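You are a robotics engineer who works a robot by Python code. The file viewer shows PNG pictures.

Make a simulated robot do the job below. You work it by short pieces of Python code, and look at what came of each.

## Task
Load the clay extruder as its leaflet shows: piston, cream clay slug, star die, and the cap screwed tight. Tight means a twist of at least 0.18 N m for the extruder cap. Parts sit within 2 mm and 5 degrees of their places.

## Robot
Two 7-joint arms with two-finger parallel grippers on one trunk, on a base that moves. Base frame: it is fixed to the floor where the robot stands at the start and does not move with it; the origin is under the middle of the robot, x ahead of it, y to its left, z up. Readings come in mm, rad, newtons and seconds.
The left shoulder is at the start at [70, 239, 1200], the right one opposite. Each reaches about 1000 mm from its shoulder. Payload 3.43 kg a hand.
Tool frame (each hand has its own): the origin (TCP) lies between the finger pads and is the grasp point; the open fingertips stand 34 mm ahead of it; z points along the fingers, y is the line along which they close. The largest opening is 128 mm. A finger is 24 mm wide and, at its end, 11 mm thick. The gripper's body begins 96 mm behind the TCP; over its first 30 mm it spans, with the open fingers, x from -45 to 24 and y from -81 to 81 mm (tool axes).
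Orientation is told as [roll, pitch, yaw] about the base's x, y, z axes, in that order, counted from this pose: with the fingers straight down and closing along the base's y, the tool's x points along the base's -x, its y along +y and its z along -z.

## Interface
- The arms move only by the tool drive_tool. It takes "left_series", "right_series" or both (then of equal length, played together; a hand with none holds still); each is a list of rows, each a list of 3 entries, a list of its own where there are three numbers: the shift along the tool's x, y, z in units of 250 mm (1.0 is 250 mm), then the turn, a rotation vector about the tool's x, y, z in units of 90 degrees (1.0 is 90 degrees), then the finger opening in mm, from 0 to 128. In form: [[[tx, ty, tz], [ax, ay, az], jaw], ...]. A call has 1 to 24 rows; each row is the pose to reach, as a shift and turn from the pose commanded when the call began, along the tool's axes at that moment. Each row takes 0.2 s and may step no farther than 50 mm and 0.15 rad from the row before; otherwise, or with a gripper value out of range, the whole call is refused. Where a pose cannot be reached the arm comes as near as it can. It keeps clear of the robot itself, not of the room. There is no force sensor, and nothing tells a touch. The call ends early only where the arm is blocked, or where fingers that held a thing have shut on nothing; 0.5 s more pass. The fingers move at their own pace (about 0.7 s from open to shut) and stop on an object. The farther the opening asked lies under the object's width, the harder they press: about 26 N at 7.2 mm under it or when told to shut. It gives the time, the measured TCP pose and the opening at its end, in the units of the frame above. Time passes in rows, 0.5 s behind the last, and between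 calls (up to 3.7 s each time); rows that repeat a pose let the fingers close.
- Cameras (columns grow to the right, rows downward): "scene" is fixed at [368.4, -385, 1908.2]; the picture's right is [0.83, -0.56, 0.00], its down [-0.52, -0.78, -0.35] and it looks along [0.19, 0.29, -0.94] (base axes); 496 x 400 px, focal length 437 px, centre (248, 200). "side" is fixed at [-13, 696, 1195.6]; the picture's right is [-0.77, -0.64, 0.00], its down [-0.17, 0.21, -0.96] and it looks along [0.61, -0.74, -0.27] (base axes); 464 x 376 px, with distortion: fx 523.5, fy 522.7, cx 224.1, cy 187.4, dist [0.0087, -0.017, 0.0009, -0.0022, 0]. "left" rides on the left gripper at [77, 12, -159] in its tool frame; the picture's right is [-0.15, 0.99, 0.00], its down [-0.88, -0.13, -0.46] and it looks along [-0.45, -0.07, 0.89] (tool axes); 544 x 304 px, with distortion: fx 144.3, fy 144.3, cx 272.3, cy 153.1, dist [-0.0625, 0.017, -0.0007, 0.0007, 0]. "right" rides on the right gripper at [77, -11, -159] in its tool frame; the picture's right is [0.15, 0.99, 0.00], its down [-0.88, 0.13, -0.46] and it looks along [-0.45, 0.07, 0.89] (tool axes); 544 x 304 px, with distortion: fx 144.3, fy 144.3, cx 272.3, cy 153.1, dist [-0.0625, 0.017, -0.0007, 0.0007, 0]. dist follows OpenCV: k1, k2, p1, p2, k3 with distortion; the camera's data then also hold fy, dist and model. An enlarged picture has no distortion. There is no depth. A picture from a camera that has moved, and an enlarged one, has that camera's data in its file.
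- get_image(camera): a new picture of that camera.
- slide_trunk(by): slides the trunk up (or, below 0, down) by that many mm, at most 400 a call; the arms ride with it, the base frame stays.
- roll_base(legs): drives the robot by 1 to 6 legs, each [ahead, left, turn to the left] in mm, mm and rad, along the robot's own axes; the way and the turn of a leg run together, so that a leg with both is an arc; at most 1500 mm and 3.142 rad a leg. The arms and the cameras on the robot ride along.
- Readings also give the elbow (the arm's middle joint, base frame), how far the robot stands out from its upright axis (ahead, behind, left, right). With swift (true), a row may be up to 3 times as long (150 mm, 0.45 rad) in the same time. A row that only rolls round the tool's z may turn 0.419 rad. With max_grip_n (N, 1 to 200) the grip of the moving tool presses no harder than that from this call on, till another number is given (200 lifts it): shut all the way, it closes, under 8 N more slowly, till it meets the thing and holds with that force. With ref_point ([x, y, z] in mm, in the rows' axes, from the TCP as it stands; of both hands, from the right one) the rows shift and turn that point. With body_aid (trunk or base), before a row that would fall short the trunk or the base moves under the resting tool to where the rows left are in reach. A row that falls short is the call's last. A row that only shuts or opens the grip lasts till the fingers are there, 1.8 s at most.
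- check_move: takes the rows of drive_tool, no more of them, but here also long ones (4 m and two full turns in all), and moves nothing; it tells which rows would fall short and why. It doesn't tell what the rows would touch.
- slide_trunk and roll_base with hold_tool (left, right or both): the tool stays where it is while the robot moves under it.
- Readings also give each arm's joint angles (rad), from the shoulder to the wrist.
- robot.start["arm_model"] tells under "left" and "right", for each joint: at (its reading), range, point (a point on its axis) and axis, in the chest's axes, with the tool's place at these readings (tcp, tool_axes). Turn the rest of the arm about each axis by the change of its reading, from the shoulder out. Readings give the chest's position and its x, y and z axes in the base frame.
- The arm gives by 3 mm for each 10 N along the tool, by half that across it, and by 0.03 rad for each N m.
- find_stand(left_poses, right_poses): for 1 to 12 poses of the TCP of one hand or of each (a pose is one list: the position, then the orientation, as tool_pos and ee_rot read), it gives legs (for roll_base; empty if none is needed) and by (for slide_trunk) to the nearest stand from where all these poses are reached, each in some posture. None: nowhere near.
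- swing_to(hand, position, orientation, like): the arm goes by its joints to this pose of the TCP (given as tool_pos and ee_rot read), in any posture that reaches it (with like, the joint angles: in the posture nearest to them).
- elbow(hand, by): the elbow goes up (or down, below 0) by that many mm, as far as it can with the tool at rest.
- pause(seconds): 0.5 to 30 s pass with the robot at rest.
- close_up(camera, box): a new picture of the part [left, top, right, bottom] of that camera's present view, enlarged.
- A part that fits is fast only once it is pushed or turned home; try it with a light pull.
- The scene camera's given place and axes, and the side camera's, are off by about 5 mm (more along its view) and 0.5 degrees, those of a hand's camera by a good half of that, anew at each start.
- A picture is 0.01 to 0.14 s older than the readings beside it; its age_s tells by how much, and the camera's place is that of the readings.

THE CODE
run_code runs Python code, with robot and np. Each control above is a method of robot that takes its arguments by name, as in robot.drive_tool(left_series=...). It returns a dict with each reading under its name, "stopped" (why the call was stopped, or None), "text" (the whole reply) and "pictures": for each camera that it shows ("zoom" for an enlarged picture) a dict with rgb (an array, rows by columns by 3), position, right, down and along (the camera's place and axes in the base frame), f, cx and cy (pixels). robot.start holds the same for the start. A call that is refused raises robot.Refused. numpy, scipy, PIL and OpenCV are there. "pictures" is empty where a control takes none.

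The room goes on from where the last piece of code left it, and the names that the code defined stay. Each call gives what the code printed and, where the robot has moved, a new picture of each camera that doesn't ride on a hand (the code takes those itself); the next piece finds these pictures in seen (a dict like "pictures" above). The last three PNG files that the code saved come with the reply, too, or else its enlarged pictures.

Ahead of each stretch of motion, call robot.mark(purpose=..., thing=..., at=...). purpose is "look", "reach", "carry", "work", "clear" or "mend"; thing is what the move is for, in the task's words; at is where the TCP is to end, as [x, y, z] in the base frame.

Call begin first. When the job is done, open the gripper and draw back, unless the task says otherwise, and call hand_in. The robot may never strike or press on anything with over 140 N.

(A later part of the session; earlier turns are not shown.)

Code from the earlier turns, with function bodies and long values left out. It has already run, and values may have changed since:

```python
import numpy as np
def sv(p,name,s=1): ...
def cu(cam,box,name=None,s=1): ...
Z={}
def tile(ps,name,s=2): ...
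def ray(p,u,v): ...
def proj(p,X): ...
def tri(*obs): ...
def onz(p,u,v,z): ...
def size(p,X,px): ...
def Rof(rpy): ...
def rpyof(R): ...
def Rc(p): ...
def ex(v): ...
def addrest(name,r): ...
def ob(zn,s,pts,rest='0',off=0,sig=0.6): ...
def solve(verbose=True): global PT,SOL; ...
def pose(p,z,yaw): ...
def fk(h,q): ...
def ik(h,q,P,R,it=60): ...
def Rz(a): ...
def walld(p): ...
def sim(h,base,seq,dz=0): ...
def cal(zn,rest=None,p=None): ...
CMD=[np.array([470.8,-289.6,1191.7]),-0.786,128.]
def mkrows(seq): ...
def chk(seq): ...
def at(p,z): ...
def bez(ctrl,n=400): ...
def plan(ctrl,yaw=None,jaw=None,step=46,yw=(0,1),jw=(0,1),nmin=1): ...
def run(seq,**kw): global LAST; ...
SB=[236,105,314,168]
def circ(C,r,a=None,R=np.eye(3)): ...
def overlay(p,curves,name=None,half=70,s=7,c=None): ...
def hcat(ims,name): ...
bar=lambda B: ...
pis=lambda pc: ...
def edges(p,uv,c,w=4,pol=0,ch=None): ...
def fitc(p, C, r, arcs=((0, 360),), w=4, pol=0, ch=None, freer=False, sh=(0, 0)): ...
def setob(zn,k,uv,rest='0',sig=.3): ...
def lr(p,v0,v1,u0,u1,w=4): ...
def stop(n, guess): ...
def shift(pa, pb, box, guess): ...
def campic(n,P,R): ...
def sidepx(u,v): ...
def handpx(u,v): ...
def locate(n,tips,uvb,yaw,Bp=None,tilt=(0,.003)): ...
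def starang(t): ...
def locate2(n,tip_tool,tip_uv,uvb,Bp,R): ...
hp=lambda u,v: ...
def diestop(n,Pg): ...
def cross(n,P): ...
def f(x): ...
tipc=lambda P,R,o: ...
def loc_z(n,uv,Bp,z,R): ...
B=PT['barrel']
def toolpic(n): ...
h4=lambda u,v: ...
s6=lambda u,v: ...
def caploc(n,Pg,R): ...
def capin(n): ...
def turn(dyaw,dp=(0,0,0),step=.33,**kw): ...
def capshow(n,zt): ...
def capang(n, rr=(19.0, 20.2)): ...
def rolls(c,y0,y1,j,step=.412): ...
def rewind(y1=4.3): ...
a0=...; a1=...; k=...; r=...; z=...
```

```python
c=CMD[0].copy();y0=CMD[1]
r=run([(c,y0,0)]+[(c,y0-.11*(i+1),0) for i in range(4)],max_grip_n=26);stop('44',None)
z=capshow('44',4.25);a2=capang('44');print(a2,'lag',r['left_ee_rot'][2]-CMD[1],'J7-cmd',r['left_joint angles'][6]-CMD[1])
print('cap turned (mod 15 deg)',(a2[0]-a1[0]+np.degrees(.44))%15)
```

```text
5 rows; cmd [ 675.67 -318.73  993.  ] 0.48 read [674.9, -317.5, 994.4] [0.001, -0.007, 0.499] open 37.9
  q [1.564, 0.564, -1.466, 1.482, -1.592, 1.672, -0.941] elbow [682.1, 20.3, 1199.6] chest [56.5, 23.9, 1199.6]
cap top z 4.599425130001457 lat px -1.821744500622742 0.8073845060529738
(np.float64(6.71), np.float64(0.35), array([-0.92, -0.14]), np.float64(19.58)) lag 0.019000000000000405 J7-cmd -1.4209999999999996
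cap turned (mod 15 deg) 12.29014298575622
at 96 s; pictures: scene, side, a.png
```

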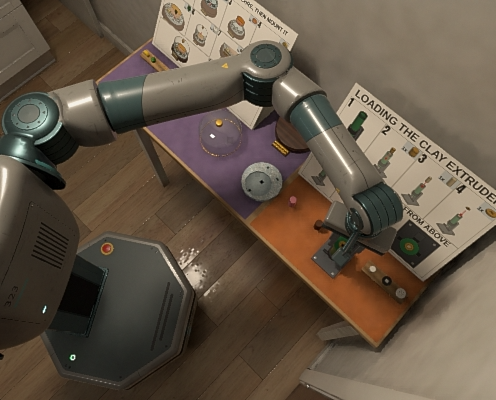

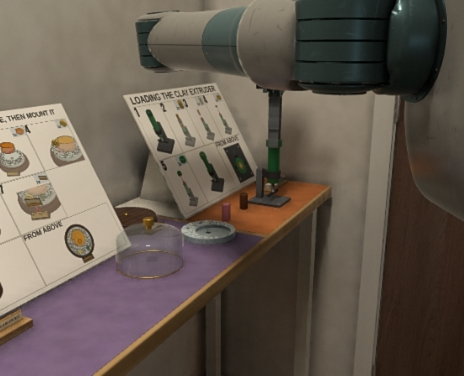

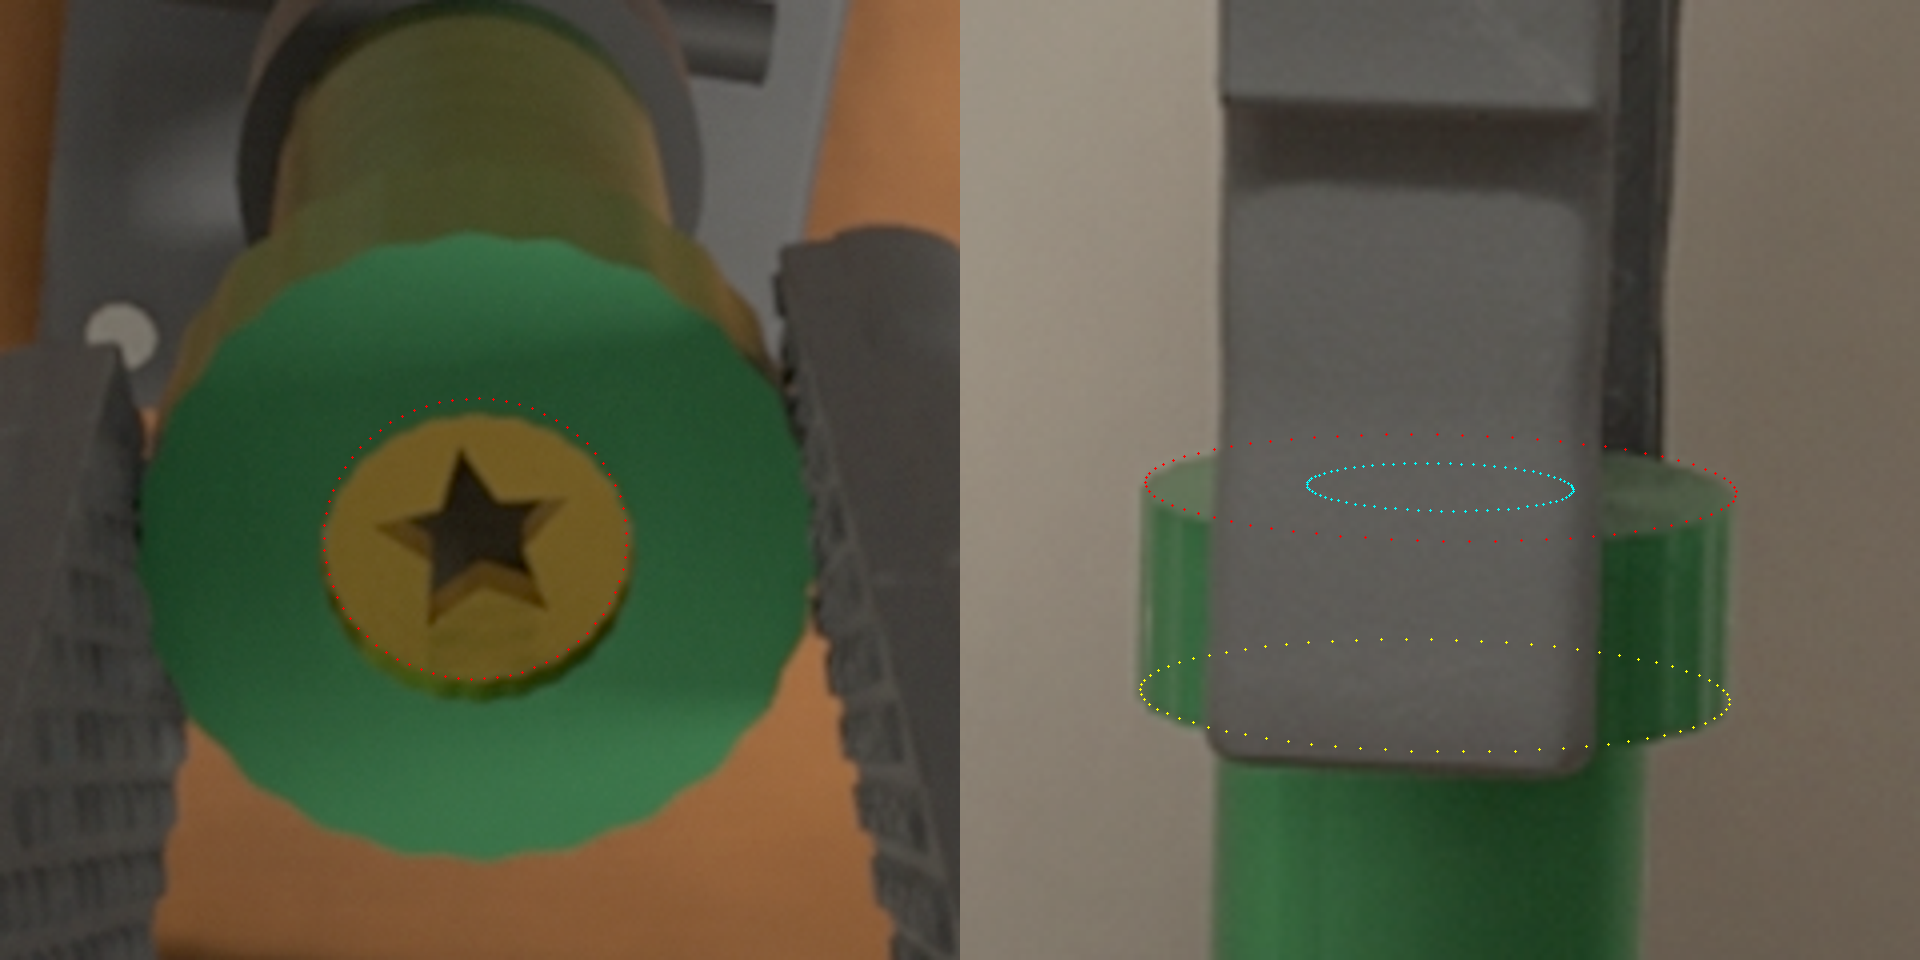

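```python
E=np.array([585.,-195.,1110.]);c=CMD[0].copy()
seq=[(c,CMD[1],64)]+[(p_,y_,64) for p_,y_,_ in plan([c+[0,0,70],c+[0,0,117],E])]
ck=chk(seq);print(ck)
if ck.startswith('every'):
    robot.mark(purpose='clear',thing='cap',at=E.tolist())
    r=run(seq)
    Z['sc_f']=cu('scene',[310,228,370,278]);Z['si_f']=cu('side',[240,130,320,205]);tile([Z['sc_f'],Z['si_f']],'a.png',1.9)
    Z['sc_f2']=cu('scene',[235,150,435,320],'b.png',2)
    ps=cal('si_f');ft=fitc(ps,B+[0,0,4.3],8.8,w=3,pol=1,ch=[1,0,0]);print('cap top',4.3-ft[3][1]/2.1,ft)
```

```text
every row is in reach
8 rows; cmd [ 585. -195. 1110.] 0.48 read [586.1, -196.0, 1109.1] [0.0, -0.006, 0.481] open 64.0
  q [1.782, 0.777, -1.438, 1.972, -1.325, 1.772, -0.646] elbow [695.9, 116.5, 1274.2] chest [55.4, 25.3, 1200.7]
cap top 4.375816482963301 (array([202.35,  51.43]), np.float64(8.799992115834023), 0.2778086115910984, array([-0.15, -0.16]))
at 99 s; pictures: scene, side, a.png, b.png
```

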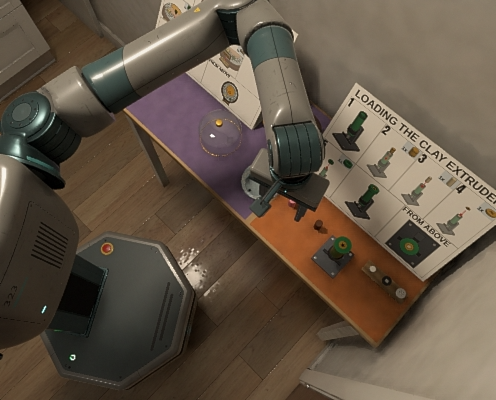

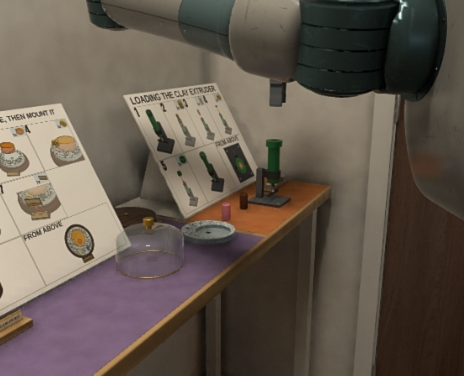

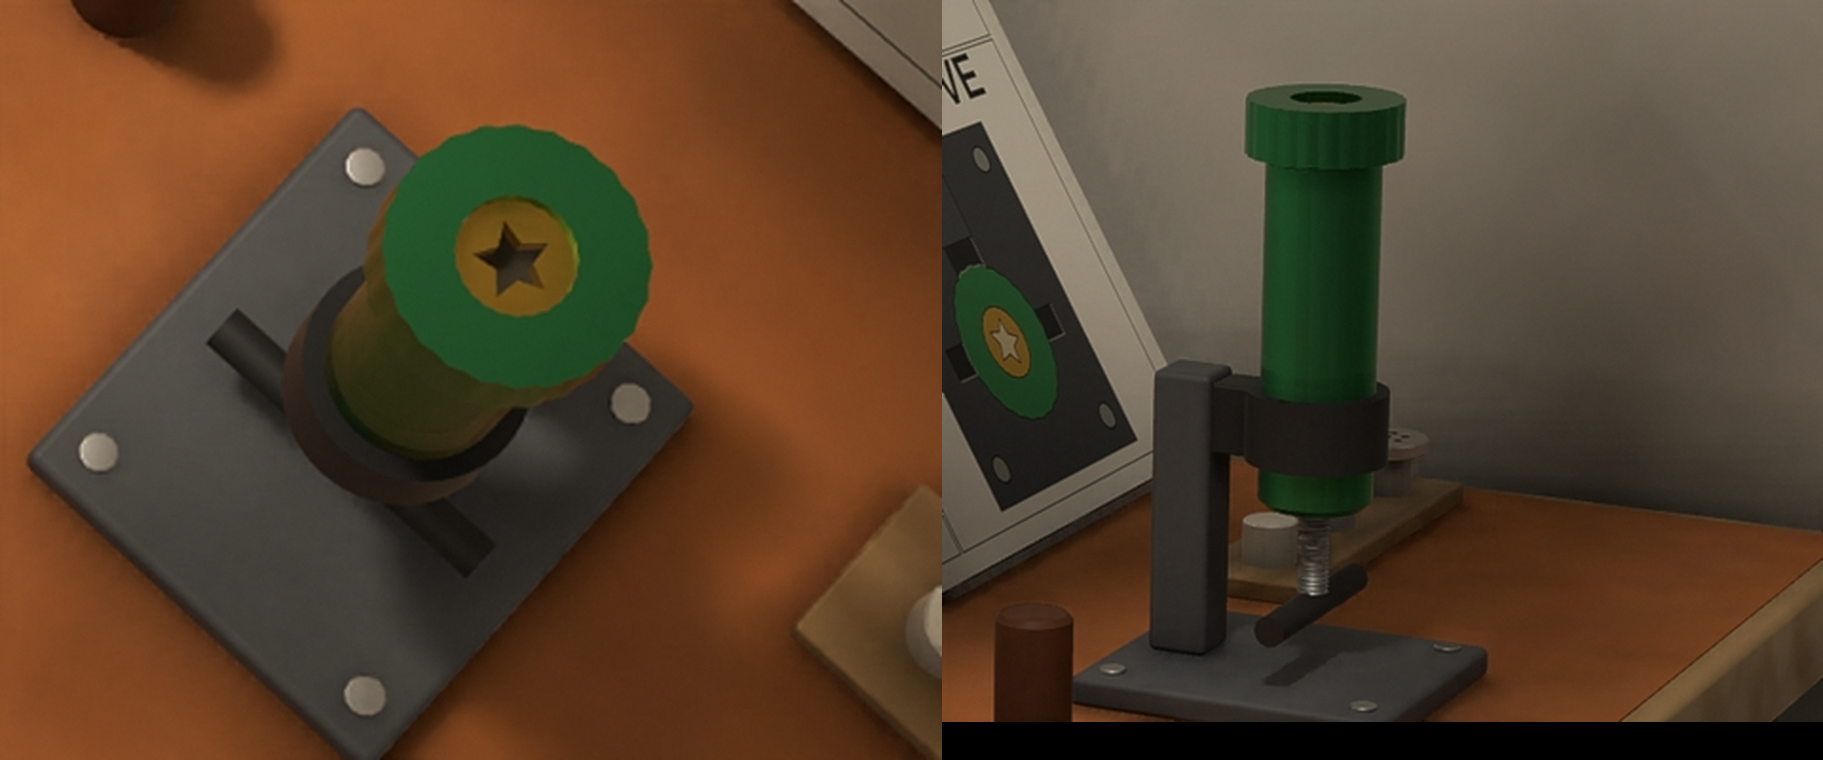

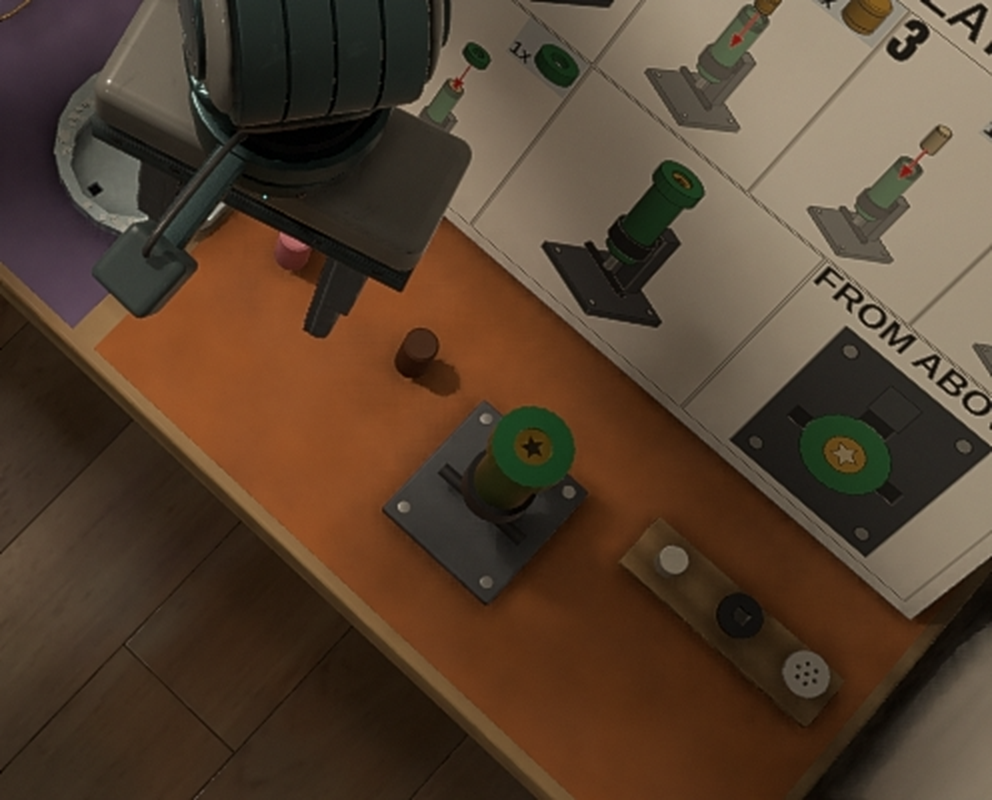

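```python
Z['si_g']=cu('side',SB,'a.png',1.5);ps=cal('si_g')
fo=fitc(ps,B+[0,0,4.3],19.5,((200,340),),w=3,pol=-1,ch=[1,0,0]);print('cap top now',4.3-fo[3][1]/2.5,fo)
for n,z0 in(('40',4.86),('42',4.43)):
    fo=fitc(cal('si_'+n),B+[0,0,z0],19.5,((235,305),),w=3,pol=-1,ch=[1,0,0]);print(n,z0-fo[3][1]/2.5)
print('star',starang([onz(cal('sc_f'),u/1.9,v/1.9,B[2]+1) for u,v in[(507,221),(549,241),(545,286),(499,297),(472,256)]]),'leaflet -7.5')
```

```text
cap top now 4.267196650740003 (array([227.15, 212.01]), np.float64(19.49999999060177), 0.08165934406221083, array([0.1 , 0.08]))
40 4.891710732647239
42 4.390003632502598
star -5.457161403101847 leaflet -7.5
at 99 s; pictures: a.png
```

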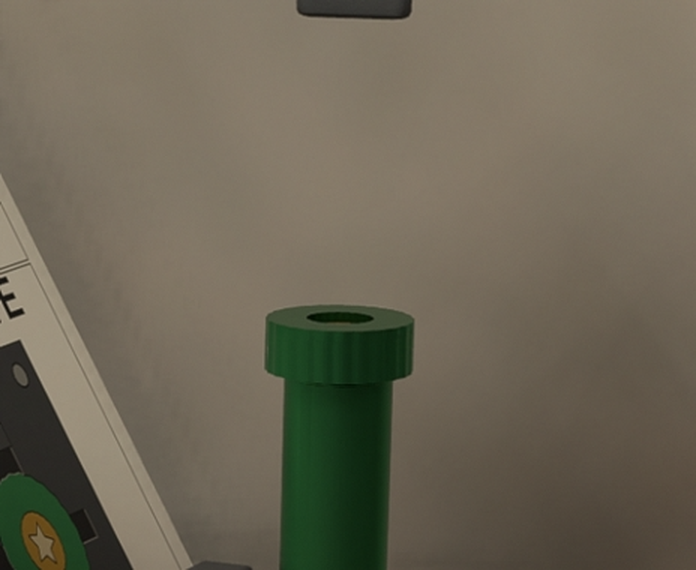

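```python
p=cal('sc_f');fh=fitc(p,B+[0,0,4.3],19.5,w=4,pol=-1,ch=[-1,1,0],freer=True);c=onz(p,*fh[0],B[2]+4.3)
a=np.radians(np.arange(0,360,.5));uv=proj(p,circ(c,fh[1],a));n_=uv-fh[0];n_/=np.linalg.norm(n_,axis=1)[:,None]
e=edges(p,uv,n_,2.5,-1,[-1,1,0]);d=((e[:,:2]-uv)*n_).sum(1);d-=d.mean();zz=(d*np.exp(24j*a)).mean()
print('now',np.degrees(np.angle(zz))/24%15,abs(zz),'at end of twist',(np.degrees(.499)+180-6.71)%15,'centre off',c-B)
```

```text
now 6.759266911661515 0.2956290883397613 at end of twist 6.88059397702807 centre off [-0.04  0.03  4.3 ]
at 99 s; pictures: none, as the robot has not moved
```

Request:
hand_in()

```text
Handed in.
```

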